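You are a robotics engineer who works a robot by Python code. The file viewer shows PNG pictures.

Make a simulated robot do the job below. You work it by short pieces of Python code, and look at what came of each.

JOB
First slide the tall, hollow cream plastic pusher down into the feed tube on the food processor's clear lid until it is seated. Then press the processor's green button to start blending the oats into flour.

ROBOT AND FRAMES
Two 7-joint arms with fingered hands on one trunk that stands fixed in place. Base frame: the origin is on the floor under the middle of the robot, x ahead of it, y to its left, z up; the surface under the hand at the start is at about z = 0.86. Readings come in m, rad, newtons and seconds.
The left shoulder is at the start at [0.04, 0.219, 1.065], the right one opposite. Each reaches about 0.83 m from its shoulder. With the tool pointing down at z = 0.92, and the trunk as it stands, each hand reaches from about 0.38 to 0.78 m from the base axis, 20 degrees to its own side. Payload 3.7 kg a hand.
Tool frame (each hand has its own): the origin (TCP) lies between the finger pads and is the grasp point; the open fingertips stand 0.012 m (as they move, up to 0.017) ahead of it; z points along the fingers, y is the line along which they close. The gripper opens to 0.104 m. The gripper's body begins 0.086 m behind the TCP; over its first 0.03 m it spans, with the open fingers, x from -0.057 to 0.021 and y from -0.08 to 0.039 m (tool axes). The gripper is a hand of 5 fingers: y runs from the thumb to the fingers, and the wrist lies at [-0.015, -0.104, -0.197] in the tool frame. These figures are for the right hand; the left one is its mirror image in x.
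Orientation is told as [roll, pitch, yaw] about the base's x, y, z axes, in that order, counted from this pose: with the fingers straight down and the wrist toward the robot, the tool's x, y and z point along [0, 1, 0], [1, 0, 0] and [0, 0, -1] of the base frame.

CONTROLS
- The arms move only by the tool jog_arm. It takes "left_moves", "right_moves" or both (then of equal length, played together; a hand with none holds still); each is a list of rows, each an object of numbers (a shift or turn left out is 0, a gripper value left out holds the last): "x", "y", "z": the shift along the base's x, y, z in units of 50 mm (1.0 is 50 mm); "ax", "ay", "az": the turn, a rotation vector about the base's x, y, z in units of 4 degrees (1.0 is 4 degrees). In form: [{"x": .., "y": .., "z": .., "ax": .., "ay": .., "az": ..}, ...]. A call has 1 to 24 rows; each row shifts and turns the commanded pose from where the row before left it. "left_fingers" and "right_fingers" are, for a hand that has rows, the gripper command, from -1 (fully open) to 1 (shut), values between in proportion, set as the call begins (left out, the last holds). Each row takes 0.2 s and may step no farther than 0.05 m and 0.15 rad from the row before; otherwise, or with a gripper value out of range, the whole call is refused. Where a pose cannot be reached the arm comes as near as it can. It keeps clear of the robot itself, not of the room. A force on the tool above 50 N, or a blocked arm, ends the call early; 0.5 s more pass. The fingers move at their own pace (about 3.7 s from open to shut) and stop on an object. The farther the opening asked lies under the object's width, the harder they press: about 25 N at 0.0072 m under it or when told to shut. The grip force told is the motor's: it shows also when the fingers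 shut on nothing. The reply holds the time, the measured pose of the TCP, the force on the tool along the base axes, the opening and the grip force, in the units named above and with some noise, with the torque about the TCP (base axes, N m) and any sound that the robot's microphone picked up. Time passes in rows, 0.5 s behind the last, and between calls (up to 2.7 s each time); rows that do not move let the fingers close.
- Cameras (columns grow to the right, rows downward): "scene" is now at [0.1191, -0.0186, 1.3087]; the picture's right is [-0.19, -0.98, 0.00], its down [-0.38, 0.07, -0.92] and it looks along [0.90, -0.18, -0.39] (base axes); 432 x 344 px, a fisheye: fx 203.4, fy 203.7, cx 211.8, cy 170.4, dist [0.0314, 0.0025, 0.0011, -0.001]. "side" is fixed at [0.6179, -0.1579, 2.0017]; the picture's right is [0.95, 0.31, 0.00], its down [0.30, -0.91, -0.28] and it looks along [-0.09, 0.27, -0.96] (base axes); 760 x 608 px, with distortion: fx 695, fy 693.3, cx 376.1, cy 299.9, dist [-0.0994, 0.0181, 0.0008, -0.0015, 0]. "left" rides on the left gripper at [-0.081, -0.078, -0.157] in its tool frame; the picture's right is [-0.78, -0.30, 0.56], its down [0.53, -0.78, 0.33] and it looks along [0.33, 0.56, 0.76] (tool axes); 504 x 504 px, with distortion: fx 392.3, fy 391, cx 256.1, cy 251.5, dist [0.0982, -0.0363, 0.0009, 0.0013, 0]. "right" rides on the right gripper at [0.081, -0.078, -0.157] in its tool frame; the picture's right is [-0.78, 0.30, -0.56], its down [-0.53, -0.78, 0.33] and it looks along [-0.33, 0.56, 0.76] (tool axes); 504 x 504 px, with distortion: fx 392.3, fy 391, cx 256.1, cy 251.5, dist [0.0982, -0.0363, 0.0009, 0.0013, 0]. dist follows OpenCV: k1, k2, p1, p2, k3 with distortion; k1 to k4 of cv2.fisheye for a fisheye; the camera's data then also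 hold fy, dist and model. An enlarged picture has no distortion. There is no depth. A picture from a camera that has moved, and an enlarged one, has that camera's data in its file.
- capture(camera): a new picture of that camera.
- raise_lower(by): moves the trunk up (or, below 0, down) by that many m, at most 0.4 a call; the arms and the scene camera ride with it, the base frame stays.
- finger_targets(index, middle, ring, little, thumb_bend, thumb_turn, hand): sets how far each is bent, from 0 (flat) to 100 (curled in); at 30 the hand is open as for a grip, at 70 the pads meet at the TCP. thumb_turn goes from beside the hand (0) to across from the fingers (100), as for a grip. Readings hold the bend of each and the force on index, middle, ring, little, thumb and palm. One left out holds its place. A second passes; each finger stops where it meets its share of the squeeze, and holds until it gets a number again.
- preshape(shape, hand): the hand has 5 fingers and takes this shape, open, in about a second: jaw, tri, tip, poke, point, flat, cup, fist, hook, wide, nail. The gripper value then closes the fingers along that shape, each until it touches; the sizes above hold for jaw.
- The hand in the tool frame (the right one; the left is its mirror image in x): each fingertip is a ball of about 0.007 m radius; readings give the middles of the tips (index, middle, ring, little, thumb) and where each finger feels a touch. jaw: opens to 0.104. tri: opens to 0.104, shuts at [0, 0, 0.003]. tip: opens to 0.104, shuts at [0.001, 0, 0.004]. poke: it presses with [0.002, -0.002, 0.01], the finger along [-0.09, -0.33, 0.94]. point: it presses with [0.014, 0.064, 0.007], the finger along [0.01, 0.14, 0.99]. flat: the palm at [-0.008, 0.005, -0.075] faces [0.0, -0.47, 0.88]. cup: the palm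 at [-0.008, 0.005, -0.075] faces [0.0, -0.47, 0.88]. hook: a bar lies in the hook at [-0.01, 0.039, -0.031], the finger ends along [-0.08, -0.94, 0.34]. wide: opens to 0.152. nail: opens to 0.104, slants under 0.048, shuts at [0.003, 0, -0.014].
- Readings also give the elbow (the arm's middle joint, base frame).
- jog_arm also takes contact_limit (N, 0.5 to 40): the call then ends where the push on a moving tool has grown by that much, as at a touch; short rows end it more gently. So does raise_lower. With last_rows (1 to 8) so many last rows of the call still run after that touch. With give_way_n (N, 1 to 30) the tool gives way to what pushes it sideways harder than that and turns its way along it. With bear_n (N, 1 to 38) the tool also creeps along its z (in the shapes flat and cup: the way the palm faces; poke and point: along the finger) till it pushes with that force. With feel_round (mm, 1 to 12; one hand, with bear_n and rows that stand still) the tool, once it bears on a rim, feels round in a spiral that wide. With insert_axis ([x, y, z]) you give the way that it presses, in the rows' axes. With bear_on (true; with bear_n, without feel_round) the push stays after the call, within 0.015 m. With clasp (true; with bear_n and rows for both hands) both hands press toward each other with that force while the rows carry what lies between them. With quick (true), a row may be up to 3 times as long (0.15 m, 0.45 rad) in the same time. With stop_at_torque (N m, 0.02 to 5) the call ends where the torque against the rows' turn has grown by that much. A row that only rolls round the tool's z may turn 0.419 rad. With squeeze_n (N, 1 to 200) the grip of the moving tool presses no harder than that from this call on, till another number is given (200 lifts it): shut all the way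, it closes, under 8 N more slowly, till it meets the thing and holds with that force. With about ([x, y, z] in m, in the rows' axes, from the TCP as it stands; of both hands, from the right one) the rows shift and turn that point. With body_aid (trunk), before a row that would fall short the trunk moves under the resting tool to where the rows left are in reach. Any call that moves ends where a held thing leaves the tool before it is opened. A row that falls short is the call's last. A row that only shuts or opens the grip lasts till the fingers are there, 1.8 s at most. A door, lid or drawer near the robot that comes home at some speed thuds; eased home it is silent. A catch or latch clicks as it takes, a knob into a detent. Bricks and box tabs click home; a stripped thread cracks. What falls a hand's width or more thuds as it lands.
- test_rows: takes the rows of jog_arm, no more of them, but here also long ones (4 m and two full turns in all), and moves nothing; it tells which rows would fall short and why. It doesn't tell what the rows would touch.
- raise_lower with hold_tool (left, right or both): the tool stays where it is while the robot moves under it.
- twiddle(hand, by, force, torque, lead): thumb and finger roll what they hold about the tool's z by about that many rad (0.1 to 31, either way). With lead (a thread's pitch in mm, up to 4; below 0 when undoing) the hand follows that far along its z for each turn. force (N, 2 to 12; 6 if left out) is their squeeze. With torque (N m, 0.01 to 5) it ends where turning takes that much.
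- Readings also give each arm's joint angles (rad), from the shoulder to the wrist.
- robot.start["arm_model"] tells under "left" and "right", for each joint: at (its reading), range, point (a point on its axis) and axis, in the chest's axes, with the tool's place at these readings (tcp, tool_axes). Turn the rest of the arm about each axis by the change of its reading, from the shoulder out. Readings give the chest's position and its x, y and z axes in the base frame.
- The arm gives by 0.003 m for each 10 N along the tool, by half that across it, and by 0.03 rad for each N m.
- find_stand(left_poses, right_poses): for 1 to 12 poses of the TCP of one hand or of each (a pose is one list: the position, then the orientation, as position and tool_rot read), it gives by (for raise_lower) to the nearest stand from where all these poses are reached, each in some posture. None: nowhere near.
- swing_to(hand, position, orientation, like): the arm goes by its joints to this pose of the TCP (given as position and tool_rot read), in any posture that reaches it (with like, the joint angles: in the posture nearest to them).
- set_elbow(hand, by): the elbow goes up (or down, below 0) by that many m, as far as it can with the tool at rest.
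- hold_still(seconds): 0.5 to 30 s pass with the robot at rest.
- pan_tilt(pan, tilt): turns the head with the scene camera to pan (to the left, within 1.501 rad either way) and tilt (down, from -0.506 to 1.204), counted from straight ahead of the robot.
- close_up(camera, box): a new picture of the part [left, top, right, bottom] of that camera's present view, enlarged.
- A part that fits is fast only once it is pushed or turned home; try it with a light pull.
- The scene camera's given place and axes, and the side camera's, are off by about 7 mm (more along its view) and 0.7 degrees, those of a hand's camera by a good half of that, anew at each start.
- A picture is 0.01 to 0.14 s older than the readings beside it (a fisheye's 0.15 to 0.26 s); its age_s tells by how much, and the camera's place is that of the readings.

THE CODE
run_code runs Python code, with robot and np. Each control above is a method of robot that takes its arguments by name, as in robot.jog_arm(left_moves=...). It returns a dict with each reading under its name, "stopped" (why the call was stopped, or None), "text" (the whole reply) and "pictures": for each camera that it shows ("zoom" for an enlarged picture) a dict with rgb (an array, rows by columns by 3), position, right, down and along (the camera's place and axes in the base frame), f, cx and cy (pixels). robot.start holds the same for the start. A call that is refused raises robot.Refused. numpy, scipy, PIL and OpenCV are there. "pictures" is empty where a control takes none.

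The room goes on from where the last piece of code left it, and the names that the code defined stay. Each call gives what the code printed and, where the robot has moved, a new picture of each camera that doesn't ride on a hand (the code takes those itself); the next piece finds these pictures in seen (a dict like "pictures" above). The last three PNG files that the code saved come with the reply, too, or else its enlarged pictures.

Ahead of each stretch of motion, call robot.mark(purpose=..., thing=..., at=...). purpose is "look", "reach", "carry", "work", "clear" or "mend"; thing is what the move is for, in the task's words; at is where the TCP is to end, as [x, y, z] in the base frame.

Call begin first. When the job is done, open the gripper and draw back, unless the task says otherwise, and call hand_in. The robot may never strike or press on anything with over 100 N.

Request:
begin()

```text
The code runs in /workdir/runs/start0.
time: 0.0
left_position: [0.37, 0.2106, 1.3475]
left_tool_rot: [-0.001, 0.003, -0.003]
left_contact_force: [-0.1, -0.2, 0.4]
left_wrist_torque: [-0.03, 0.01, -0.01]
left_finger_gap: 0.1038
left_gripper_force: 0.1
left_shape: jaw
left_bend: [30.0, 30.0, 30.0, 30.0, 30.0, 97.0]
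left_finger forces: [0.0, 0.1, 0.0, 0.0, 0.1, 0.1]
left_fingertips: [[-0.0057, 0.0579, 0.0027], [0.0108, 0.0589, 0.004], [0.0291, 0.0597, 0.0001], [0.0427, 0.0568, -0.0195], [0.0006, -0.0592, 0.0024]]
left_joint angles: [2.658, 0.569, -1.484, 1.166, 1.806, -2.011, 0.667]
left_elbow: [0.168, 0.3745, 1.311]
right_position: [0.3445, -0.1067, 1.3147]
right_tool_rot: [0.0, 0.001, 0.0]
right_contact_force: [0.2, 0.1, -0.4]
right_wrist_torque: [0.02, 0.0, 0.0]
right_finger_gap: 0.1037
right_gripper_force: 0.2
right_shape: jaw
right_bend: [30.0, 30.0, 30.0, 30.0, 30.0, 97.0]
right_finger forces: [0.1, 0.0, 0.0, 0.0, 0.1, 0.0]
right_fingertips: [[0.0057, 0.0581, 0.0036], [-0.0116, 0.0591, 0.0042], [-0.0274, 0.0589, -0.0005], [-0.0435, 0.0572, -0.0191], [0.0003, -0.0588, 0.0024]]
right_joint angles: [2.58, 0.438, -1.335, 1.358, 1.836, -2.011, 1.019]
right_elbow: [0.1935, -0.3352, 1.3201]
trunk travel left (down, up): [-0.302, 0.17]
chest position: [0.0008, 0.0012, 1.0633]
chest axes: [[1.0, -0.0002, -0.0006], [0.0002, 1.0, -0.0004], [0.0006, 0.0004, 1.0]]
head pan, tilt: [-0.192, 0.4]
at 0 s; pictures: scene, side
```

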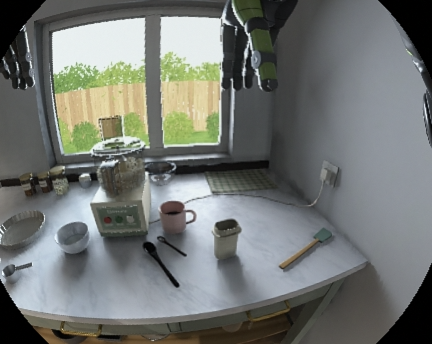

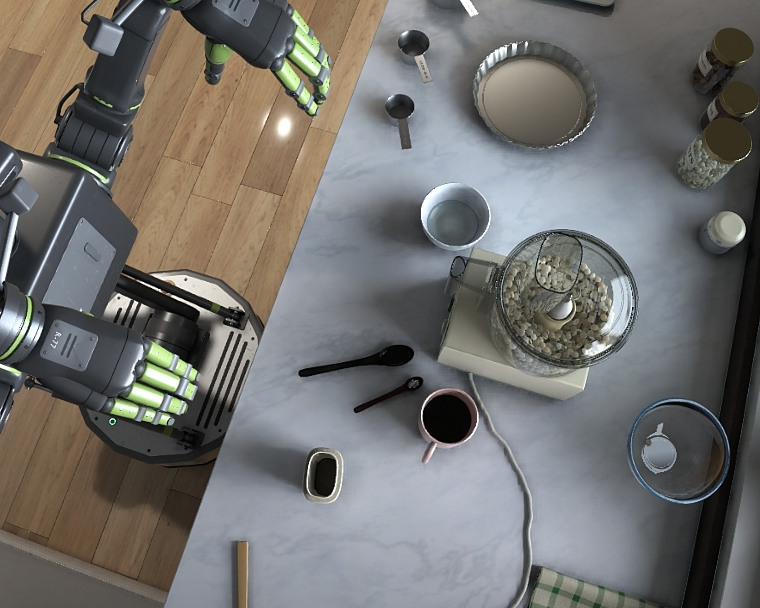

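```python
print(robot.start.keys())
for k,v in robot.start['pictures'].items():
    print(k,{a:b for a,b in v.items() if a!='rgb'})
print(robot.start['arm_model'])
Z={}
Z['s_push']=robot.close_up(camera='side',box=[273,425,373,525])['pictures']['zoom']
Z['s_proc']=robot.close_up(camera='side',box=[430,200,650,420])['pictures']['zoom']
Z['s_tube']=robot.close_up(camera='side',box=[505,215,615,325])['pictures']['zoom']
for k,v in Z.items(): print(k,v['rgb'].shape,{a:b for a,b in v.items() if a!='rgb'})
```

```text
dict_keys(['stopped', 'text', 'time', 'left_position', 'left_tool_rot', 'left_contact_force', 'left_wrist_torque', 'left_finger_gap', 'left_gripper_force', 'left_shape', 'left_bend', 'left_finger forces', 'left_fingertips', 'left_joint angles', 'left_elbow', 'right_position', 'right_tool_rot', 'right_contact_force', 'right_wrist_torque', 'right_finger_gap', 'right_gripper_force', 'right_shape', 'right_bend', 'right_finger forces', 'right_fingertips', 'right_joint angles', 'right_elbow', 'trunk travel left (down, up)', 'chest position', 'chest axes', 'head pan, tilt', 'pictures', 'arm_model'])
scene {'position': array([ 0.1191, -0.0186,  1.3087]), 'right': array([-1.904e-01, -9.817e-01,  5.000e-04]), 'down': array([-0.3826,  0.0737, -0.921 ]), 'along': array([ 0.9041, -0.1756, -0.3896]), 'f': 203.4, 'cx': 211.8, 'cy': 170.4, 'fy': 203.7, 'dist': array([ 0.0314,  0.0025,  0.0011, -0.001 ]), 'model': 'fisheye', 'age_s': 0.194}
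right {'position': array([ 0.2661, -0.0245,  1.4715]), 'right': array([ 0.2957, -0.7769,  0.5558]), 'down': array([-0.7784, -0.5333, -0.3312]), 'along': array([ 0.5537, -0.3347, -0.7624]), 'f': 392.3, 'cx': 256.1, 'cy': 251.5, 'fy': 391.0, 'dist': array([ 0.0982, -0.0363,  0.0009,  0.0013,  0.    ]), 'model': 'radial', 'age_s': 0.035}
left {'position': array([0.2917, 0.1294, 1.5059]), 'right': array([-0.2991, -0.7754, -0.5562]), 'down': array([-0.7756,  0.5371, -0.3315]), 'along': array([ 0.5558,  0.3322, -0.7621]), 'f': 392.3, 'cx': 256.1, 'cy': 251.5, 'fy': 391.0, 'dist': array([ 0.0982, -0.0363,  0.0009,  0.0013,  0.    ]), 'model': 'radial', 'age_s': 0.023}
side {'position': array([ 0.6179, -0.1579,  2.0017]), 'right': array([0.9511, 0.3089, 0.    ]), 'down': array([ 0.2962, -0.9121, -0.2834]), 'along': array([-0.0876,  0.2696, -0.959 ]), 'f': 695.0, 'cx': 376.1, 'cy': 299.9, 'fy': 693.3, 'dist': array([-0.0994,  0.0181,  0.0008, -0.0015,  0.    ]), 'model': 'radial', 'age_s': 0.024}
{'left': {'at': [2.65831, 0.56933, -1.48283, 1.16536, 1.80572, -2.0101, 0.66584], 'range': [[-1.15192, 2.96706], [-0.40143, 2.56563], [-2.56563, 2.56563], [0.03491, 2.51327], [-2.86234, 2.86234], [-2.00713, 2.00713], [-3.00197, 3.00197]], 'point': [[0.0394, 0.1502, 0.0007], [0.0394, 0.2187, 0.0007], [0.0766, 0.27, 0.0717], [0.1668, 0.3728, 0.2477], [0.2019, 0.337, 0.3294], [0.2639, 0.2258, 0.4824], [0.297, 0.2257, 0.4385]], 'axis': [[0.0, -1.0, -0.0004], [-0.8857, -0.0002, 0.4642], [-0.391, -0.5388, -0.7462], [0.9043, -0.0739, -0.4205], [-0.3117, 0.5587, -0.7686], [-0.4942, -0.7862, -0.3711], [-0.602, 0.0015, 0.7985]], 'slides': [False, False, False, False, False, False, False], 'tcp': [0.3684, 0.2105, 0.2852], 'tool_axes': [[0.0011, 1.0, -0.001], [1.0, -0.0011, 0.0002], [0.0002, -0.001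, -1.0]]}, 'right': {'at': [2.57942, 0.43808, -1.33465, 1.35717, 1.83696, -2.0101, 1.01892], 'range': [[-1.15192, 2.96706], [-0.40143, 2.56563], [-2.56563, 2.56563], [0.03491, 2.51327], [-2.86234, 2.86234], [-2.00713, 2.00713], [-3.00197, 3.00197]], 'point': [[0.0394, -0.151, 0.0006], [0.0394, -0.2196, 0.0005], [0.0853, -0.2599, 0.0735], [0.1928, -0.3366, 0.2531], [0.2137, -0.2765, 0.3247], [0.2382, -0.1231, 0.4493], [0.2713, -0.1231, 0.4053]], 'axis': [[0.0, -1.0, -0.0004], [0.8465, 0.0002, -0.5325], [0.4822, -0.4245, 0.7664], [-0.8758, -0.212, 0.4336], [0.1234, 0.7702, 0.6257], [0.6805, -0.5246, 0.5115], [0.6012, 0.0007, -0.7991]], 'slides': [False, False, False, False, False, False, False], 'tcp': [0.3425, -0.1079, 0.252], 'tool_axes': [[-0.0002, 1.0, 0.0007], [1.0, 0.0002, -0.0008], [-0.0008, 0.0007, -1.0]]}}
s_push (607, 760, 3) {'position': array([ 0.6179, -0.1579,  2.0017]), 'right': array([0.9511, 0.3089, 0.    ]), 'down': array([ 0.2962, -0.9121, -0.2834]), 'along': array([-0.0876,  0.2696, -0.959 ]), 'f': 4113.3, 'cx': 697.1, 'cy': -744.1, 'age_s': 0.024}
s_proc (607, 760, 3) {'position': array([ 0.6179, -0.1579,  2.0017]), 'right': array([0.9511, 0.3089, 0.    ]), 'down': array([ 0.2962, -0.9121, -0.2834]), 'along': array([-0.0876,  0.2696, -0.959 ]), 'f': 1875.3, 'cx': -70.0, 'cy': 275.6, 'age_s': 0.024}
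s_tube (607, 760, 3) {'position': array([ 0.6179, -0.1579,  2.0017]), 'right': array([0.9511, 0.3089, 0.    ]), 'down': array([ 0.2962, -0.9121, -0.2834]), 'along': array([-0.0876,  0.2696, -0.959 ]), 'f': 3769.5, 'cx': -629.0, 'cy': 468.6, 'age_s': 0.024}
at 0 s; pictures: 002_zoom.png, 003_zoom.png, 004_zoom.png
```

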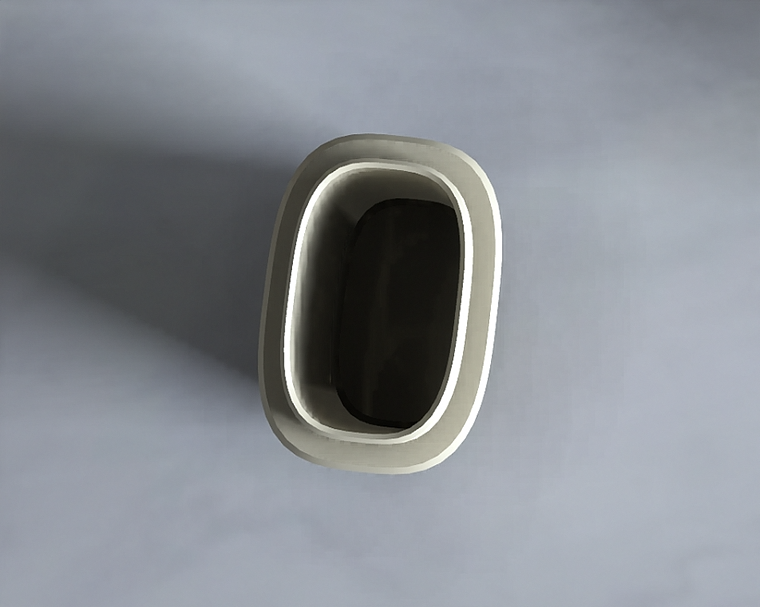

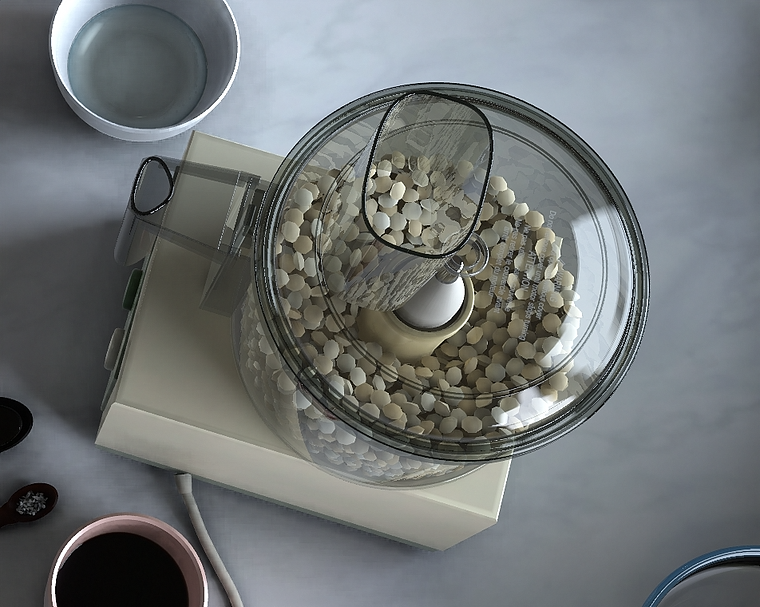

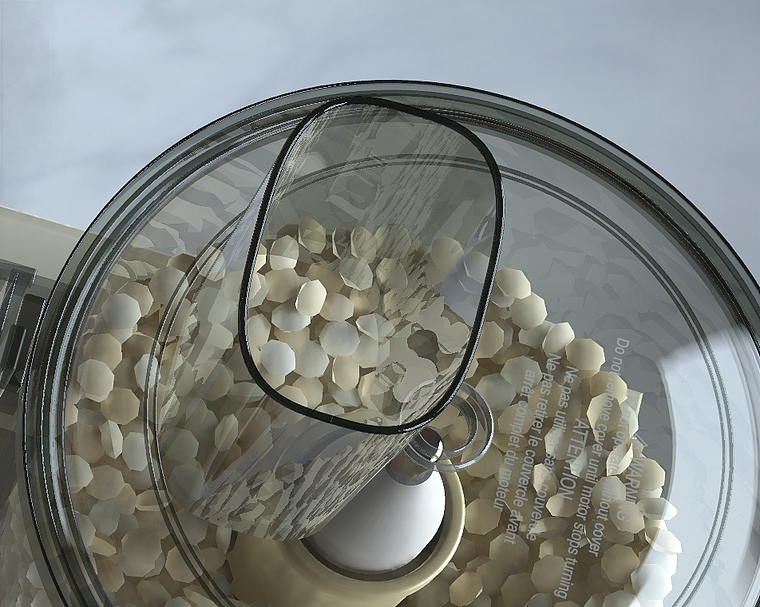

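```python
Z['h_push']=robot.close_up(camera='scene',box=[197,208,257,268])['pictures']['zoom']
Z['h_tube']=robot.close_up(camera='scene',box=[80,105,160,185])['pictures']['zoom']
Z['h_but']=robot.close_up(camera='scene',box=[80,170,160,250])['pictures']['zoom']
for k,v in Z.items(): print(k,v['rgb'].shape,{a:b for a,b in v.items() if a!='rgb'})
```

```text
s_push (607, 760, 3) {'position': array([ 0.6179, -0.1579,  2.0017]), 'right': array([0.9511, 0.3089, 0.    ]), 'down': array([ 0.2962, -0.9121, -0.2834]), 'along': array([-0.0876,  0.2696, -0.959 ]), 'f': 4113.3, 'cx': 697.1, 'cy': -744.1, 'age_s': 0.024}
s_proc (607, 760, 3) {'position': array([ 0.6179, -0.1579,  2.0017]), 'right': array([0.9511, 0.3089, 0.    ]), 'down': array([ 0.2962, -0.9121, -0.2834]), 'along': array([-0.0876,  0.2696, -0.959 ]), 'f': 1875.3, 'cx': -70.0, 'cy': 275.6, 'age_s': 0.024}
s_tube (607, 760, 3) {'position': array([ 0.6179, -0.1579,  2.0017]), 'right': array([0.9511, 0.3089, 0.    ]), 'down': array([ 0.2962, -0.9121, -0.2834]), 'along': array([-0.0876,  0.2696, -0.959 ]), 'f': 3769.5, 'cx': -629.0, 'cy': 468.6, 'age_s': 0.024}
h_push (432, 432, 3) {'position': array([ 0.1191, -0.0186,  1.3087]), 'right': array([-1.904e-01, -9.817e-01,  5.000e-04]), 'down': array([-0.3826,  0.0737, -0.921 ]), 'along': array([ 0.9041, -0.1756, -0.3896]), 'f': 1281.6, 'cx': 110.4, 'cy': -239.5, 'age_s': 0.194}
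h_tube (432, 432, 3) {'position': array([ 0.1191, -0.0186,  1.3087]), 'right': array([-1.904e-01, -9.817e-01,  5.000e-04]), 'down': array([-0.3826,  0.0737, -0.921 ]), 'along': array([ 0.9041, -0.1756, -0.3896]), 'f': 843.6, 'cx': 651.2, 'cy': 342.4, 'age_s': 0.194}
h_but (432, 432, 3) {'position': array([ 0.1191, -0.0186,  1.3087]), 'right': array([-1.904e-01, -9.817e-01,  5.000e-04]), 'down': array([-0.3826,  0.0737, -0.921 ]), 'along': array([ 0.9041, -0.1756, -0.3896]), 'f': 819.9, 'cx': 645.0, 'cy': 22.3, 'age_s': 0.194}
at 0 s; pictures: 005_zoom.png, 006_zoom.png, 007_zoom.png
```

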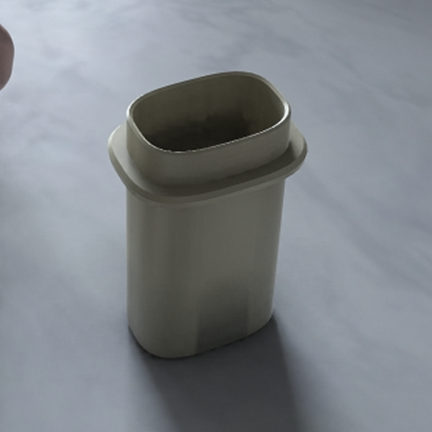

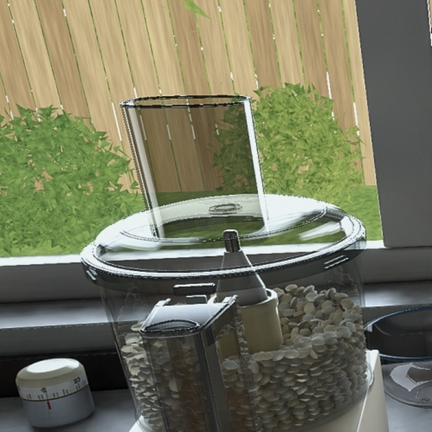

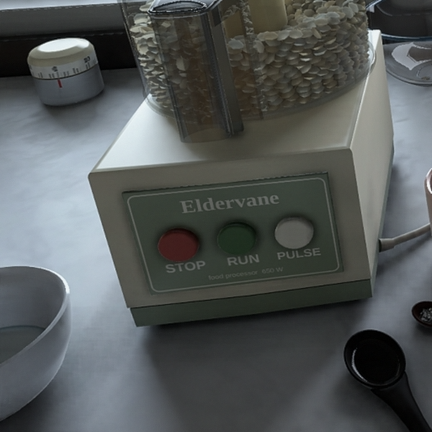

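```python
import cv2
from PIL import Image
from scipy.spatial.transform import Rotation as Rot
from scipy.optimize import least_squares
def ray(p,u,v):
    fy=p.get('fy',p['f'])
    K=np.array([[p['f'],0,p['cx']],[0,fy,p['cy']],[0,0,1.]])
    pt=np.array([[[u,v]]],float)
    if 'dist' in p and p.get('model')=='fisheye':
        n=cv2.fisheye.undistortPoints(pt,K,np.array(p['dist'],float))[0,0]
    elif 'dist' in p:
        n=cv2.undistortPoints(pt,K,np.array(p['dist'],float))[0,0]
    else: n=np.array([(u-p['cx'])/p['f'],(v-p['cy'])/fy])
    d=n[0]*np.array(p['right'])+n[1]*np.array(p['down'])+np.array(p['along'])
    return np.array(p['position']),d/np.linalg.norm(d)
def onz(p,u,v,z):
    o,d=ray(p,u,v); return o+d*(z-o[2])/d[2]
def proj(p,X):
    X=np.atleast_2d(np.array(X,float))-p['position']
    C=np.stack([X@p['right'],X@p['down'],X@p['along']],1)
    fy=p.get('fy',p['f'])
    K=np.array([[p['f'],0,p['cx']],[0,fy,p['cy']],[0,0,1.]])
    if 'dist' in p and p.get('model')=='fisheye':
        return cv2.fisheye.projectPoints(C[:,None,:],np.zeros(3),np.zeros(3),K,np.array(p['dist'],float))[0][:,0]
    D=np.array(p['dist'],float) if 'dist' in p else np.zeros(5)
    return cv2.projectPoints(C,np.zeros(3),np.zeros(3),K,D)[0][:,0]
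def tri(*rs):
    A=np.zeros((3,3));b=np.zeros(3)
    for o,d in rs:
        M=np.eye(3)-np.outer(d,d);A+=M;b+=M@o
    X=np.linalg.solve(A,b)
    return X,[float(np.linalg.norm(np.cross(X-o,d))) for o,d in rs]
def save(p,name): Image.fromarray(np.asarray(p['rgb'] if isinstance(p,dict) else p).astype(np.uint8)).save(name)
np.set_printoptions(precision=4,suppress=True)
P0={}
for c in ['left','right']:
    P0[c]=robot.capture(camera=c)['pictures'][c]; save(P0[c],c+'0.png')
print('pusher top',tri(ray(Z['s_push'],377,301),ray(Z['h_push'],208,111)))
print('pusher bottom front',onz(Z['h_push'],205,350,0.86))
print('tube top',tri(ray(Z['s_tube'],371,265),ray(Z['h_tube'],186,101)))
print('green',tri(ray(Z['s_proc'],130,289),ray(Z['h_but'],237,240)))
print('pulse',tri(ray(Z['s_proc'],112,349),ray(Z['h_but'],294,233)))
print('corner FR',tri(ray(Z['s_proc'],112,402),ray(Z['h_but'],350,148)))
print('corner FL',tri(ray(Z['s_proc'],193,131),ray(Z['h_but'],89,174)))
```

```text
pusher top (array([ 0.5321, -0.142 ,  0.9707]), [0.00217205390718769, 0.0021720539071875896])
pusher bottom front [ 0.5131 -0.1368  0.86  ]
tube top (array([0.7378, 0.1694, 1.238 ]), [0.002724461339563461, 0.0027244613395634243])
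green (array([0.6351, 0.1704, 0.9434]), [0.002230981043511842, 0.0022309810435119895])
pulse (array([0.6354, 0.1324, 0.9437]), [0.0024242292876839994, 0.0024242292876840614])
corner FR (array([0.6429, 0.0874, 1.0039]), [0.002329198080520835, 0.002329198080520836])
corner FL (array([0.6417, 0.2526, 1.0039]), [0.002322224635557496, 0.0023222246355575566])
at 0 s; pictures: left0.png, right0.png
```

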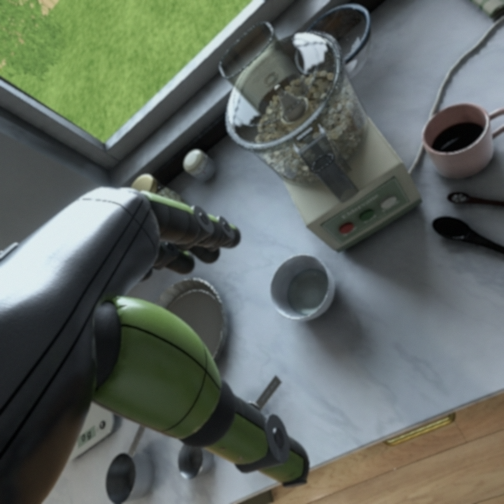

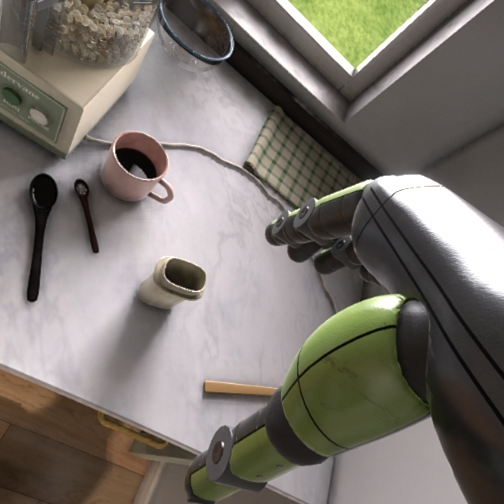

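```python
Z['l_tube']=robot.close_up(camera='left',box=[205,12,305,112])['pictures']['zoom']
Z['l_but']=robot.close_up(camera='left',box=[295,135,425,265])['pictures']['zoom']
Z['r_push']=robot.close_up(camera='right',box=[130,240,215,325])['pictures']['zoom']
```

```text
at 0 s; pictures: 010_zoom.png, 011_zoom.png, 012_zoom.png
```

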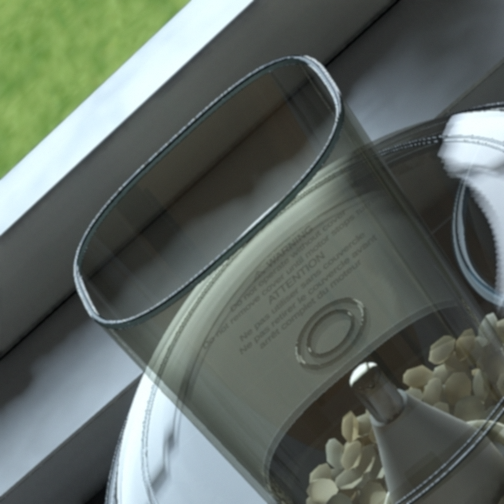

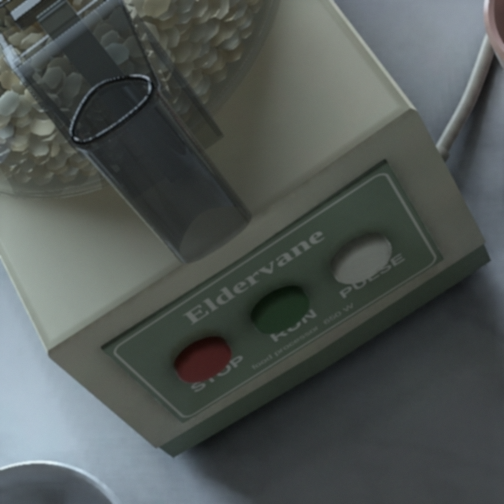

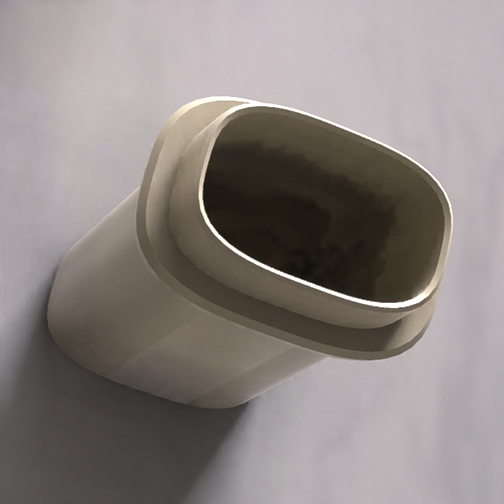

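```python
Z['r_but']=robot.close_up(camera='right',box=[0,20,160,180])['pictures']['zoom']
Z['h_tube2']=robot.close_up(camera='scene',box=[88,108,136,156])['pictures']['zoom']
Z['s_but']=robot.close_up(camera='side',box=[400,240,530,370])['pictures']['zoom']
```

```text
at 0 s; pictures: 013_zoom.png, 014_zoom.png, 015_zoom.png
```

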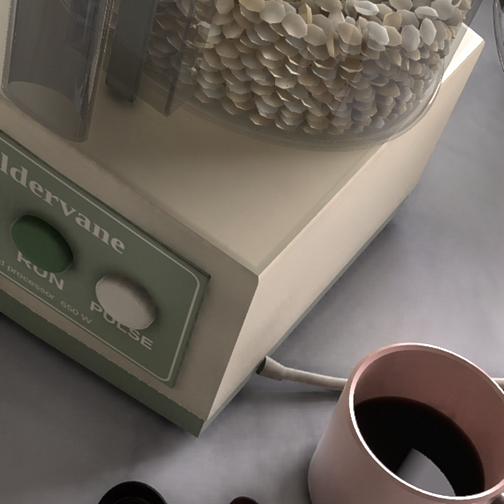

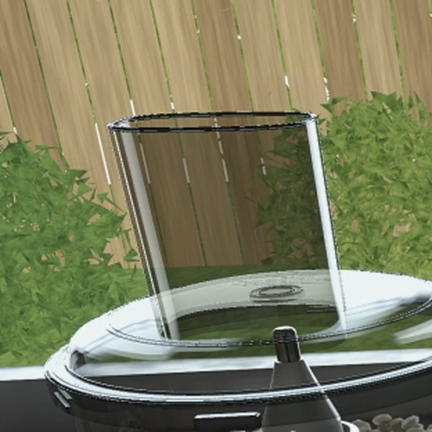

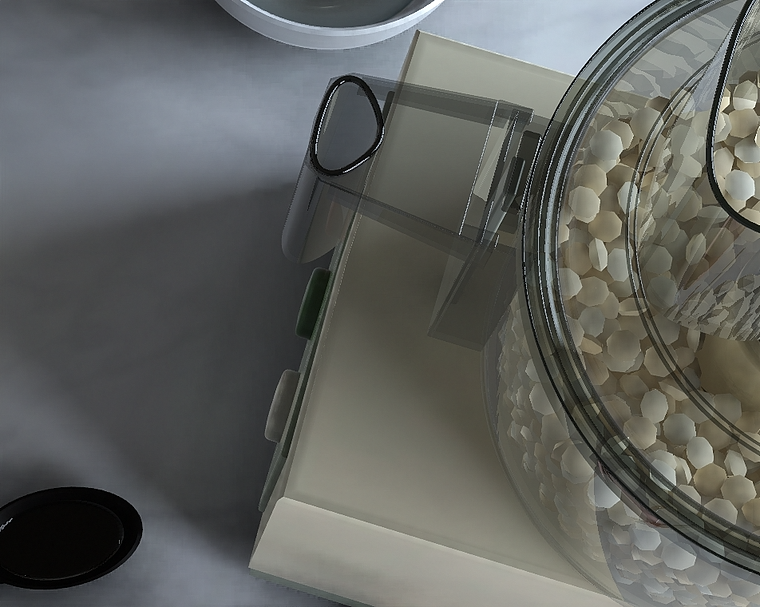

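```python
def sup(a,b,n,N=400):
    t=np.linspace(0,2*np.pi,N,endpoint=False)
    r=(np.abs(np.cos(t)/a)**n+np.abs(np.sin(t)/b)**n)**(-1/n)
    return np.stack([r*np.cos(t),r*np.sin(t),0*t],1)
def rim(c,yaw,a,b,n,N=400): return Rot.from_euler('z',yaw).apply(sup(a,b,n,N))+c
def cdist(pts,cur):
    pts=np.asarray(pts,float);A=cur;B=np.roll(cur,-1,0);D=B-A
    t=np.clip(((pts[:,None]-A)*D).sum(2)/(D*D).sum(1),0,1)
    E=pts[:,None]-(A+t[...,None]*D);d=np.linalg.norm(E,axis=2);i=d.argmin(1);k=np.arange(len(pts))
    return d[k,i]*np.sign(D[i,0]*E[k,i,1]-D[i,1]*E[k,i,0])
def adj(p,e):
    q=dict(p);R=np.stack([p['right'],p['down'],p['along']],1)
    q['position']=p['position']+R@e[:3];R2=R@Rot.from_rotvec(e[3:]).as_matrix()
    q['right'],q['down'],q['along']=R2.T
    return q
pts={'green':{'h_but':(237,240),'l_but':(282,313),'r_but':(40,246),'s_but':(307,302)},
'pulse':{'h_but':(294,233),'l_but':(364,264),'r_but':(123,306),'s_but':(275,404)},
'red':{'h_but':(178,246),'l_but':(204,362)},
'FR':{'h_but':(350,148),'l_but':(415,109),'r_but':(258,277),'s_but':(282,496)},
'FL':{'h_but':(89,174),'l_but':(48,354),'s_but':(418,30)},
'FRb':{'h_but':(372,278),'l_but':(487,247),'r_but':(203,421),'s_but':(249,567)},
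'FLb':{'h_but':(127,307),'l_but':(159,447)},
'pin':{'h_tube2':(285,329),'l_tube':(364,373),'s_tube':(427,443)},
}
tubeP={'s_tube':[(360,99),(320,108),(295,137),(270,187),(252,250),(243,310),(246,360),(270,394),(315,415),(360,427),(405,430),(440,408),(465,365),(485,300),(497,240),(499,190),(485,150),(450,122),(400,104)],
'l_tube':[(76,270),(90,228),(130,181),(180,135),(230,93),(270,65),(305,58),(328,80),(339,108),(325,152),(285,200),(235,247),(180,291),(135,318),(100,321),(83,297)],
'h_tube2':[(111,125),(140,130),(200,129),(260,127),(300,123),(317,117),(290,113),(230,114),(170,115),(130,119)]}
pushP={'s_push':[(365,159),(325,175),(303,215),(290,280),(283,345),(287,395),(310,425),(350,440),(390,443),(425,428),(450,390),(465,320),(472,250),(466,205),(440,173),(400,162)],
'h_push':[(127,115),(136,98),(165,85),(200,76),(235,71),(262,77),(282,96),(290,115),(278,129),(245,140),(205,150),(170,153),(148,145),(133,130)],
'r_push':[(250,103),(220,122),(203,165),(200,205),(220,245),(270,275),(330,298),(385,309),(425,298),(445,265),(452,220),(440,183),(405,153),(350,128),(300,110)]}
cams='shlr'
names=list(pts)
x0=np.concatenate([np.zeros(24)]+[tri(*[ray(Z[k],*uv) for k,uv in pts[n].items()])[0] for n in names]+[[.738,.169,1.238,0,.027,.038,3],[.532,-.142,.971,.2,.022,.035,3]])
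def unp(x):
    E={c:x[6*i:6*i+6] for i,c in enumerate(cams)}
    X={n:x[24+3*i:27+3*i] for i,n in enumerate(names)}
    return E,X,x[-14:-7],x[-7:]
def res(x):
    E,X,T,Pp=unp(x);r=[]
    for c in cams:
        s=1 if c in 'sh' else .55
        r+=list(E[c][:3]/(np.array([.004,.004,.006])*s))+list(E[c][3:]/(.007*s))
    for n in names:
        for k,uv in pts[n].items(): r+=list((proj(adj(Z[k],E[k[0]]),X[n])[0]-uv)/1.5)
    for PP,t in((tubeP,T),(pushP,Pp)):
        cur=rim(t[:3],*t[3:])
        for k,v in PP.items(): r+=list(cdist(v,proj(adj(Z[k],E[k[0]]),cur))/1.5)
    return np.array(r)
sol=least_squares(res,x0,x_scale='jac')
E,X,T,Pp=unp(sol.x);print(E,X,T,Pp,sol.cost,len(sol.fun),sep='\n')
sd=np.sqrt(np.diag(np.linalg.inv(sol.jac.T@sol.jac)));print(sd[-14:])
def over(p,curs,sc=1):
    im=cv2.resize(np.asarray(p['rgb']).astype(np.uint8),None,fx=sc,fy=sc,interpolation=cv2.INTER_CUBIC)
    for c in curs:
        for u,v in proj(p,c)[::4]: cv2.circle(im,(int(round((u+.5)*sc-.5)),int(round((v+.5)*sc-.5))),1,(255,0,0),-1)
    return im
def A(k): return adj(Z[k],E[k[0]])
def hcat(ims):
    h=max(i.shape[0] for i in ims);return np.hstack([np.pad(i,((0,h-i.shape[0]),(0,0),(0,0))) for i in ims])
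save(hcat([over(A(k),[rim(T[:3],*T[3:])]) for k in tubeP]),'o1.png')
save(hcat([over(A(k),[rim(Pp[:3],*Pp[3:]),rim(np.r_[Pp[:2],.86],*Pp[3:])]) for k in pushP]),'o2.png')
```

```text
{'s': array([-0.0004, -0.0001, -0.0042, -0.0025, -0.0013,  0.0118]), 'h': array([ 0.0035,  0.002 , -0.0018, -0.0004,  0.0095, -0.0007]), 'l': array([ 0.0024, -0.0009, -0.0066,  0.0008,  0.0036, -0.0058]), 'r': array([-0.0034, -0.0038,  0.0018,  0.0028, -0.0016, -0.0003])}
{'green': array([0.6349, 0.1644, 0.9413]), 'pulse': array([0.6341, 0.1265, 0.9406]), 'red': array([0.6371, 0.2032, 0.9393]), 'FR': array([0.6432, 0.0816, 1.0004]), 'FL': array([0.6436, 0.2479, 1.0002]), 'FRb': array([0.6421, 0.0815, 0.8854]), 'FLb': array([0.6419, 0.2476, 0.8892]), 'pin': array([0.7785, 0.1637, 1.1371])}
[ 0.7398  0.1636  1.2356 -0.0082  0.0251  0.0373  3.0981]
[ 0.5275 -0.1478  0.9703  0.1922  0.022   0.0331  3.0367]
34.21169534529625
166
[0.004  0.0022 0.003  0.0077 0.0003 0.0003 0.0778 0.0029 0.0024 0.0047
 0.0081 0.0002 0.0003 0.0843]
at 0 s; pictures: o1.png, o2.png
```

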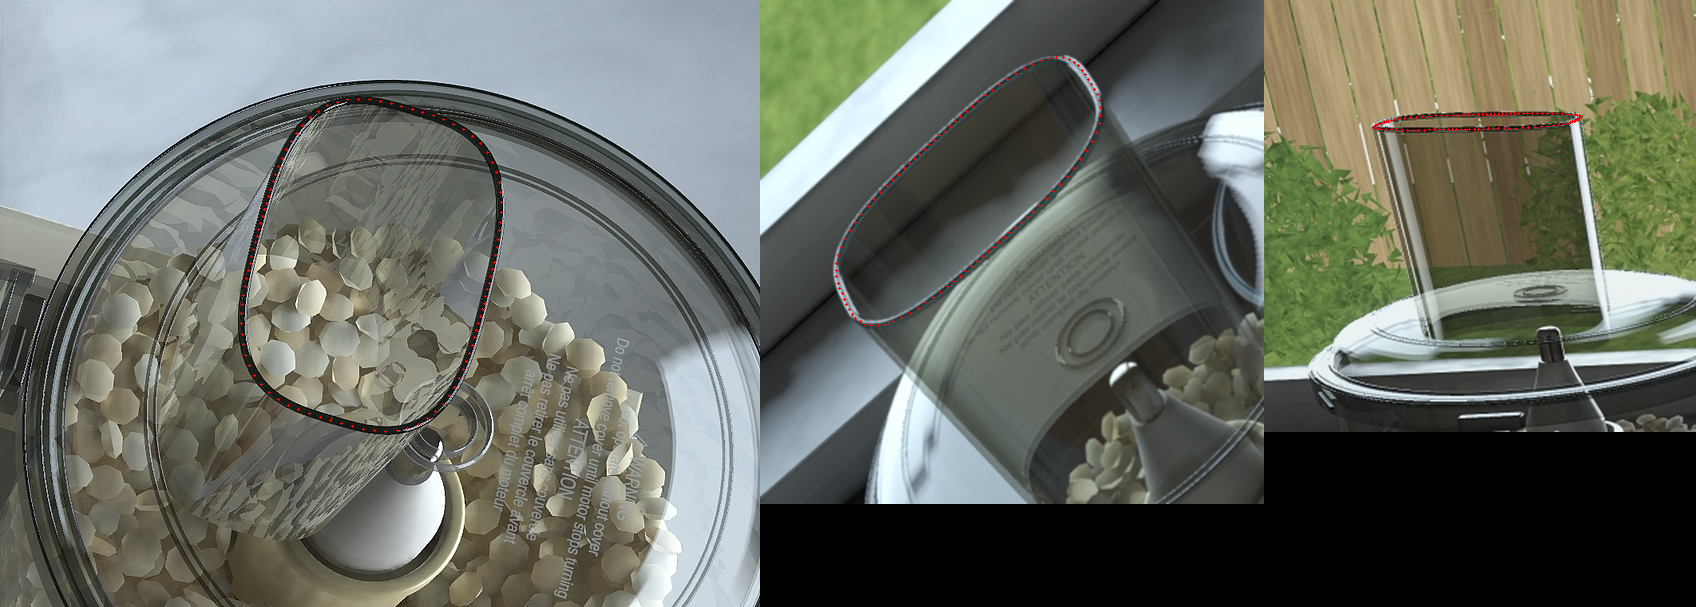

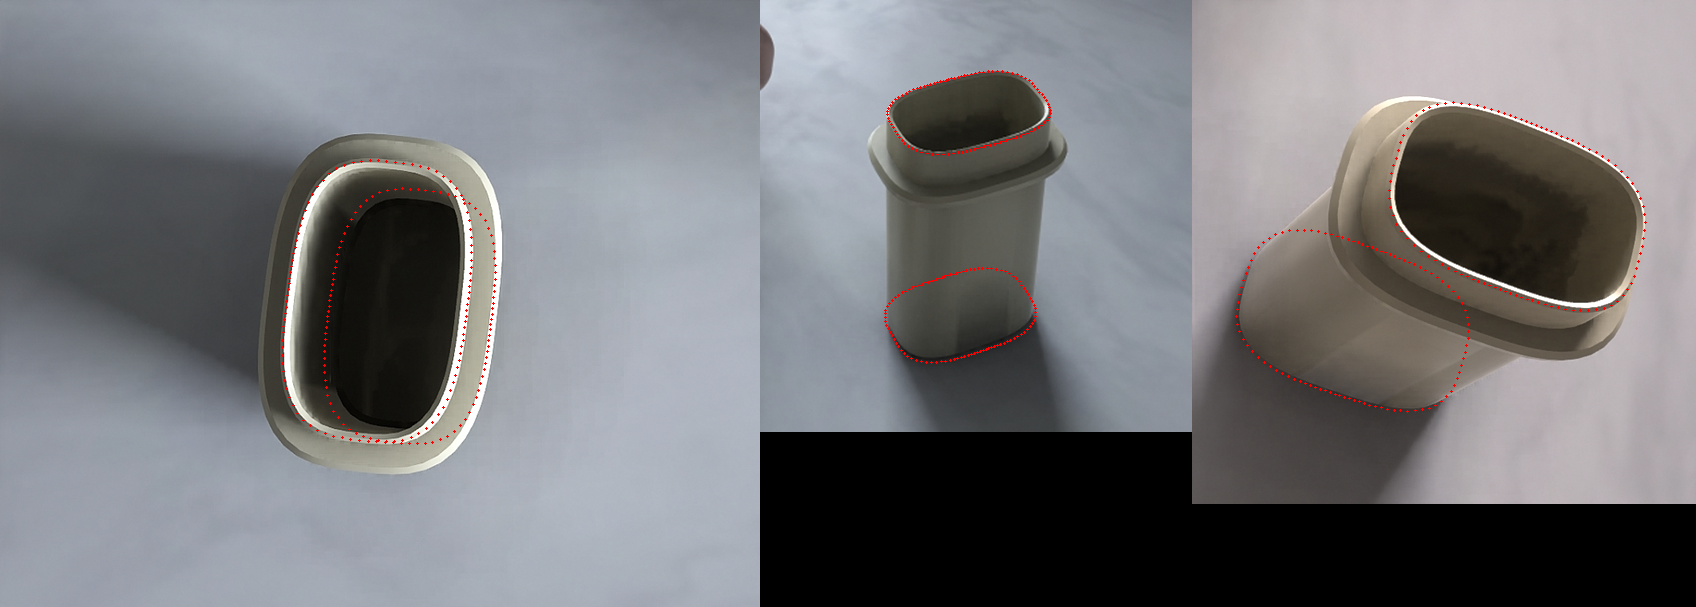

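```python
R0=np.array([[0,1,0],[1,0,0],[0,0,-1.]]).T
def RM(rpy): return Rot.from_euler('xyz',rpy).as_matrix()@R0
def RPY(R): return Rot.from_matrix(R@R0.T).as_euler('xyz')
AM=robot.start['arm_model']
def fk(h,q,chest=np.array([0.0008,0.0012,1.0633])):
    m=AM[h];R=np.eye(3);t=np.zeros(3);P=[]
    for i in range(7):
        a=np.array(m['axis'][i]);a/=np.linalg.norm(a);p=np.array(m['point'][i])
        P.append(R@p+t+chest)
        Ri=Rot.from_rotvec(a*(q[i]-m['at'][i])).as_matrix()
        t=t+R@(p-Ri@p);R=R@Ri
    return R@np.array(m['tcp'])+t+chest,R@np.array(m['tool_axes']).T,np.array(P)
for q4 in [0.035,.1,.2,.3,.4,.5,.6,.7,.8]:
    q=np.array(AM['left']['at']);q[3]=q4;P=fk('left',q)[2];print(q4,np.linalg.norm(P[5]-P[1]))
# flange (outer edge of its top face, before the chamfer) and outline
flP={'s_push':[(365,133),(318,148),(287,190),(268,270),(258,360),(265,415),(295,455),(345,471),(400,474),(445,459),(478,415),(496,330),(503,245),(496,195),(470,156),(425,139)],
'h_push':[(108,148),(115,168),(135,189),(170,200),(215,195),(265,181),(298,165),(307,148)],
'r_push':[(220,98),(180,110),(152,150),(137,205),(143,250),(180,292),(240,326),(310,351),(370,358),(412,345)]}
def rf(x): return np.concatenate([cdist(v,proj(A(k),rim(np.r_[Pp[:2],x[0]],Pp[3],*x[1:]))) for k,v in flP.items()])
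s=least_squares(rf,[.95,.028,.04,3],x_scale='jac');FL=s.x;print('flange',FL,np.std(s.fun))
for h,sg in(('left',-1),('right',1)):
  for roll in (90,75):
    for dl in (0,5,10):
        out=[]
        for off in (0,.012,.025):
            rpy=np.radians([sg*roll,5,-sg*dl]);R=RM(rpy)
            ps=[list(np.array([.74,.1636,z])-R[:,1]*off)+list(rpy) for z in (1.348,1.248)]
            r=robot.find_stand(**{h+'_poses':ps});out.append(r.get('by',r['text']) if isinstance(r,dict) else r)
        print(h,roll,dl,out)
```

```text
0.035 0.6105407079813795
0.1 0.6111736012733573
0.2 0.6108888220069062
0.3 0.6090795630518822
0.4 0.6057503683173725
0.5 0.6009095996757166
0.6 0.5945694172105401
0.7 0.5867457505808468
0.8 0.5774582616761188
flange [0.9531 0.0294 0.0409 2.9112] 1.4986558240799077
left 90 0 [None, None, None]
left 90 5 [None, None, None]
left 90 10 [None, None, 0.1]
left 75 0 [None, None, None]
left 75 5 [None, None, None]
left 75 10 [None, None, None]
right 90 0 [None, None, None]
right 90 5 [None, None, None]
right 90 10 [None, None, None]
right 75 0 [None, None, None]
right 75 5 [None, None, None]
right 75 10 [None, None, None]
at 0 s; pictures: scene, side
```

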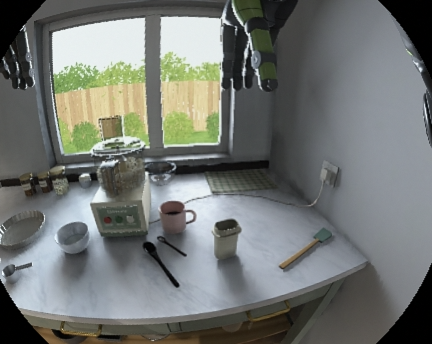

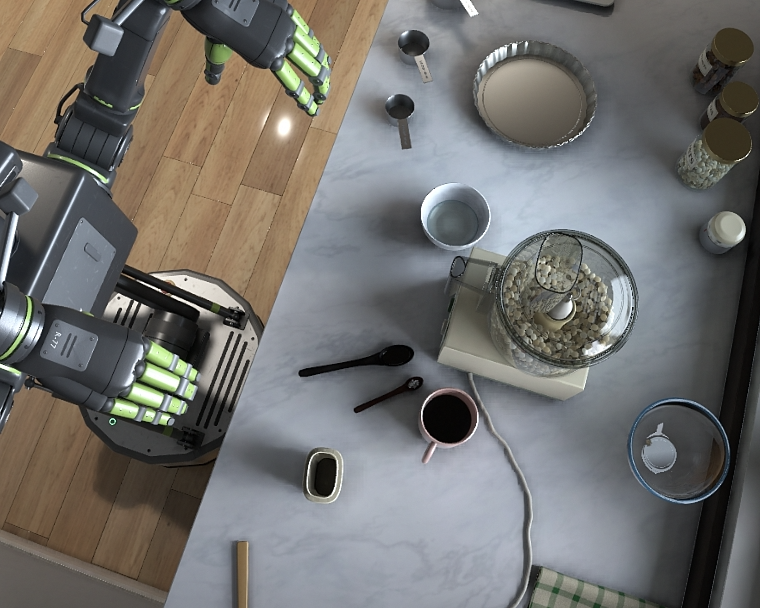

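```python
def row(dp,rv): 
    return dict(x=float(dp[0]/.05),y=float(dp[1]/.05),z=float(dp[2]/.05),ax=float(np.degrees(rv[0])/4),ay=float(np.degrees(rv[1])/4),az=float(np.degrees(rv[2])/4))
def rows_of(poses):
    return [row(np.array(b[0])-np.array(a[0]),Rot.from_matrix(b[1]@a[1].T).as_rotvec()) for a,b in zip(poses[:-1],poses[1:])]
def pose(r,h): return (np.array(r[h+'_position']),RM(r[h+'_tool_rot']))
W={'left':np.array([.015,-.104,-.197]),'right':np.array([-.015,-.104,-.197])}
SH={'left':np.array([.04,.22,1.064]),'right':np.array([.04,-.2184,1.064])}
L0=pose(robot.start,'left')
for roll,dl,off in [(90,0,.025),(90,5,.02),(90,10,0),(90,10,.012),(90,10,.025),(90,15,0),(90,20,0)]:
    R=RM(np.radians([-roll,5,dl]))
    ps=[L0,(np.array([.55,.16,1.15]),R)]+[(np.array([.74,.1636,z-.165])-R[:,1]*off,R) for z in (1.348,1.248)]
    r=robot.test_rows(left_moves=rows_of(ps))
    print(roll,dl,off,[round(np.linalg.norm(p+R@W['left']-SH['left']),3) for p,R in ps],r['text'])
```

```text
90 0 0.025 [np.float64(0.532), np.float64(0.435), np.float64(0.598), np.float64(0.587)] every row is in reach
left fingertips at the last pose, as now bent (base frame): [[0.773, 0.161, 1.087], [0.772, 0.16, 1.07], [0.772, 0.164, 1.053], [0.767, 0.183, 1.039], [0.656, 0.162, 1.092]]
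90 5 0.02 [np.float64(0.532), np.float64(0.416), np.float64(0.585), np.float64(0.573)] every row is in reach
left fingertips at the last pose, as now bent (base frame): [[0.778, 0.165, 1.087], [0.777, 0.163, 1.07], [0.776, 0.167, 1.053], [0.77, 0.186, 1.038], [0.661, 0.155, 1.091]]
90 10 0 [np.float64(0.532), np.float64(0.398), np.float64(0.586), np.float64(0.575)] every row is in reach
left fingertips at the last pose, as now bent (base frame): [[0.797, 0.171, 1.085], [0.797, 0.17, 1.068], [0.796, 0.174, 1.051], [0.788, 0.192, 1.036], [0.682, 0.152, 1.09]]
90 10 0.012 [np.float64(0.532), np.float64(0.398), np.float64(0.575), np.float64(0.563)] every row is in reach
left fingertips at the last pose, as now bent (base frame): [[0.785, 0.169, 1.086], [0.785, 0.168, 1.069], [0.784, 0.172, 1.052], [0.776, 0.19, 1.037], [0.67, 0.15, 1.091]]
90 10 0.025 [np.float64(0.532), np.float64(0.398), np.float64(0.562), np.float64(0.55)] every row is in reach
left fingertips at the last pose, as now bent (base frame): [[0.773, 0.167, 1.087], [0.772, 0.166, 1.07], [0.771, 0.17, 1.053], [0.763, 0.188, 1.039], [0.657, 0.147, 1.092]]
90 15 0 [np.float64(0.532), np.float64(0.381), np.float64(0.569), np.float64(0.558)] every row is in reach
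left fingertips at the last pose, as now bent (base frame): [[0.796, 0.176, 1.085], [0.796, 0.175, 1.068], [0.794, 0.179, 1.051], [0.785, 0.196, 1.036], [0.683, 0.147, 1.09]]
90 20 0 [np.float64(0.532), np.float64(0.364), np.float64(0.554), np.float64(0.542)] every row is in reach
left fingertips at the last pose, as now bent (base frame): [[0.795, 0.181, 1.085], [0.795, 0.18, 1.068], [0.793, 0.184, 1.051], [0.782, 0.2, 1.036], [0.685, 0.142, 1.09]]
at 0 s; pictures: scene, side
```

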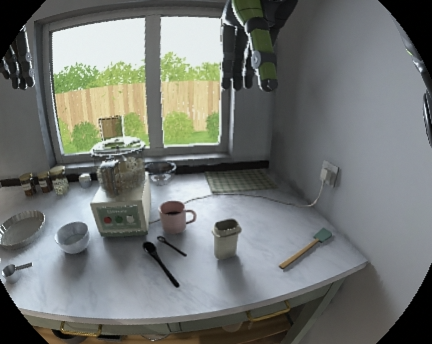

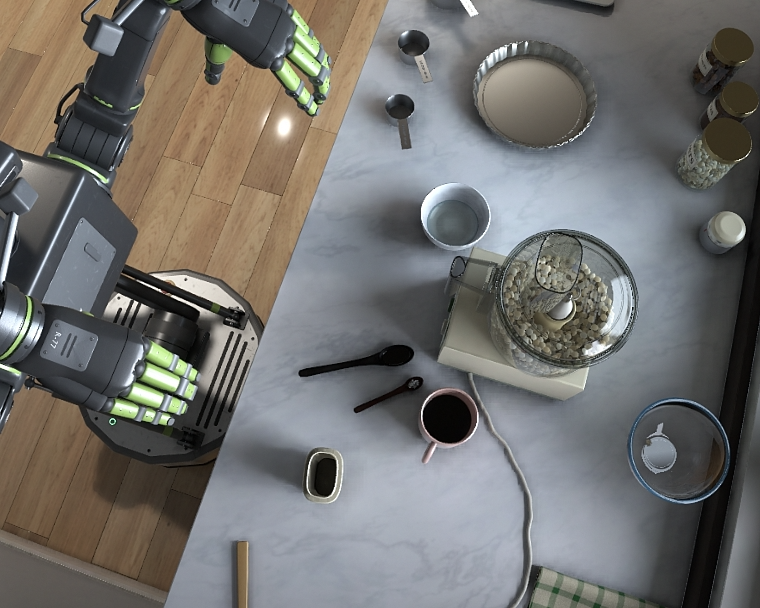

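```python
from scipy.spatial.transform import Slerp
from scipy.interpolate import CubicSpline
def path(a,b,n,via=(),ease=True):
    P=np.array([a[0],*via,b[0]],float);d=np.r_[0,np.cumsum(np.linalg.norm(np.diff(P,axis=0),axis=1)+1e-9)];d/=d[-1]
    cs=CubicSpline(d,P,bc_type='natural');sl=Slerp([0,1],Rot.from_matrix([a[1],b[1]]))
    t=np.linspace(0,1,n+1);s=np.clip(3*t**2-2*t**3 if ease else t,0,1)
    return [(cs(x),sl(x).as_matrix()) for x in s]
sd_=adj(robot.start['pictures']['side'],E['s'])
print('edge',onz(sd_,388,0,.86),onz(sd_,165,607,.86),'mug',onz(sd_,448,417,.95),'bowl',onz(sd_,455,215,.92),'spoon',onz(sd_,300,373,.87),onz(sd_,412,353,.87))
Rg=RM([-np.pi/2,np.radians(5.5),Pp[3]+np.radians(4)])
pin=np.array([Pp[0],Pp[1],.9635])
pre=(pin-Rg@np.array([-.003,.010,.007])-Rg[:,2]*.03+np.array([0,0,.03]),Rg)
print(pre[0],pre[0]+Rg@W['left'])
rows=rows_of(path(L0,pre,17))
print(robot.test_rows(left_moves=rows)['text'])
g=(pin-Rg@np.array([-.003,.02,.007]),Rg)
Rt=RM([-np.pi/2,np.radians(5.5),np.radians(4)])
tt=np.array([.74,.1636,1.348-.168])-Rt@np.array([-.003,.02,.007])
r=robot.test_rows(left_moves=rows_of([L0,pre,g,(g[0]+[0,0,.1],Rg),(np.array([.6,0,1.19]),Rt),(tt,Rt),(tt-[0,0,.105],Rt)]));print(r)
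print(max(np.linalg.norm([w['x'],w['y'],w['z']]) for w in rows),max(np.radians(4*np.linalg.norm([w['ax'],w['ay'],w['az']])) for w in rows))
```

```text
edge [0.3479 0.7685 0.86  ] [ 0.348  -0.4154  0.86  ] mug [ 0.6802 -0.0097  0.95  ] bowl [0.601 0.326 0.92 ] spoon [ 0.4311 -0.0012  0.87  ] [0.5984 0.0864 0.87  ]
[ 0.5081 -0.1148  0.9915] [0.3556 0.0483 0.9865]
every row is in reach
left fingertips at the last pose, as now bent (base frame): [[0.565, -0.102, 0.993], [0.564, -0.103, 0.976], [0.563, -0.099, 0.959], [0.553, -0.082, 0.944], [0.451, -0.132, 0.999]]
{'stopped': None, 'text': 'every row is in reach\nleft fingertips at the last pose, as now bent (base frame): [[0.777, 0.171, 1.076], [0.776, 0.17, 1.059], [0.776, 0.174, 1.042], [0.77, 0.192, 1.027], [0.66, 0.163, 1.081]]', 'every row is in reach': '', 'left fingertips at the last pose, as now bent (base frame)': [[0.777, 0.171, 1.076], [0.776, 0.17, 1.059], [0.776, 0.174, 1.042], [0.77, 0.192, 1.027], [0.66, 0.163, 1.081]], 'pictures': {}}
0.8842724996577026 0.14121721234394097
at 0 s; pictures: scene, side
```

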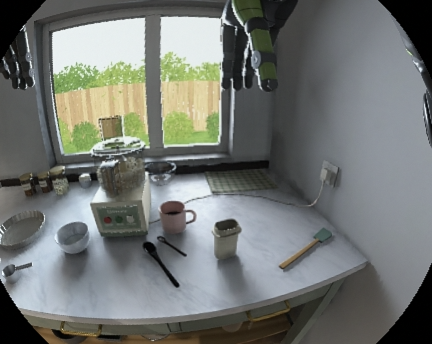

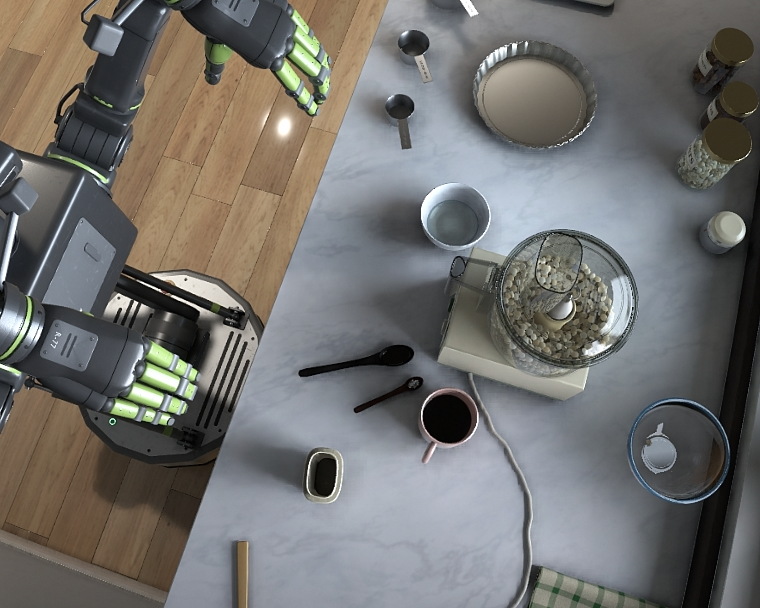

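```python
def show(r,h='left'):
    print('\n'.join(l for l in r['text'].split('\n') if not l.startswith('right_')))
robot.mark(purpose='reach',thing='cream plastic pusher',at=[float(v) for v in pre[0]])
r=robot.jog_arm(left_moves=rows,squeeze_n=12);show(r)
cmd=pre
P1={c:robot.capture(camera=c)['pictures'][c] for c in('left','right')}
save(hcat([P1['left']['rgb'],P1['right']['rgb']]),'h1.png')
```

```text
time: 4.5
left_position: [0.5073, -0.1124, 0.9931]
left_tool_rot: [-1.57, 0.099, 0.262]
left_contact_force: [-0.6, -0.6, -0.1]
left_wrist_torque: [-0.02, 0.01, -0.04]
left_finger_gap: 0.104
left_gripper_force: 0.1
left_shape: jaw
left_bend: [30.0, 30.0, 30.0, 30.0, 30.0, 97.0]
left_finger forces: [0.0, 0.1, 0.0, 0.1, 0.0, 0.0]
left_fingertips: [[-0.0057, 0.0579, 0.0027], [0.0108, 0.0589, 0.004], [0.0291, 0.0597, 0.0001], [0.0427, 0.0568, -0.0195], [0.0006, -0.0592, 0.0024]]
left_joint angles: [0.986, 0.396, -1.182, 1.998, -0.052, -0.838, 2.714]
left_elbow: [0.2942, 0.3263, 0.9047]
left joints allow a turn about the tool's z of: [0.698, -1.92]
trunk travel left (down, up): [-0.302, 0.17]
chest position: [0.0012, -0.0007, 1.0635]
chest axes: [[1.0, 0.0, -0.0012], [0.0, 1.0, 0.0003], [0.0012, -0.0003, 1.0]]
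head pan, tilt: [-0.192, 0.4]
at 5 s; pictures: scene, side, h1.png
```

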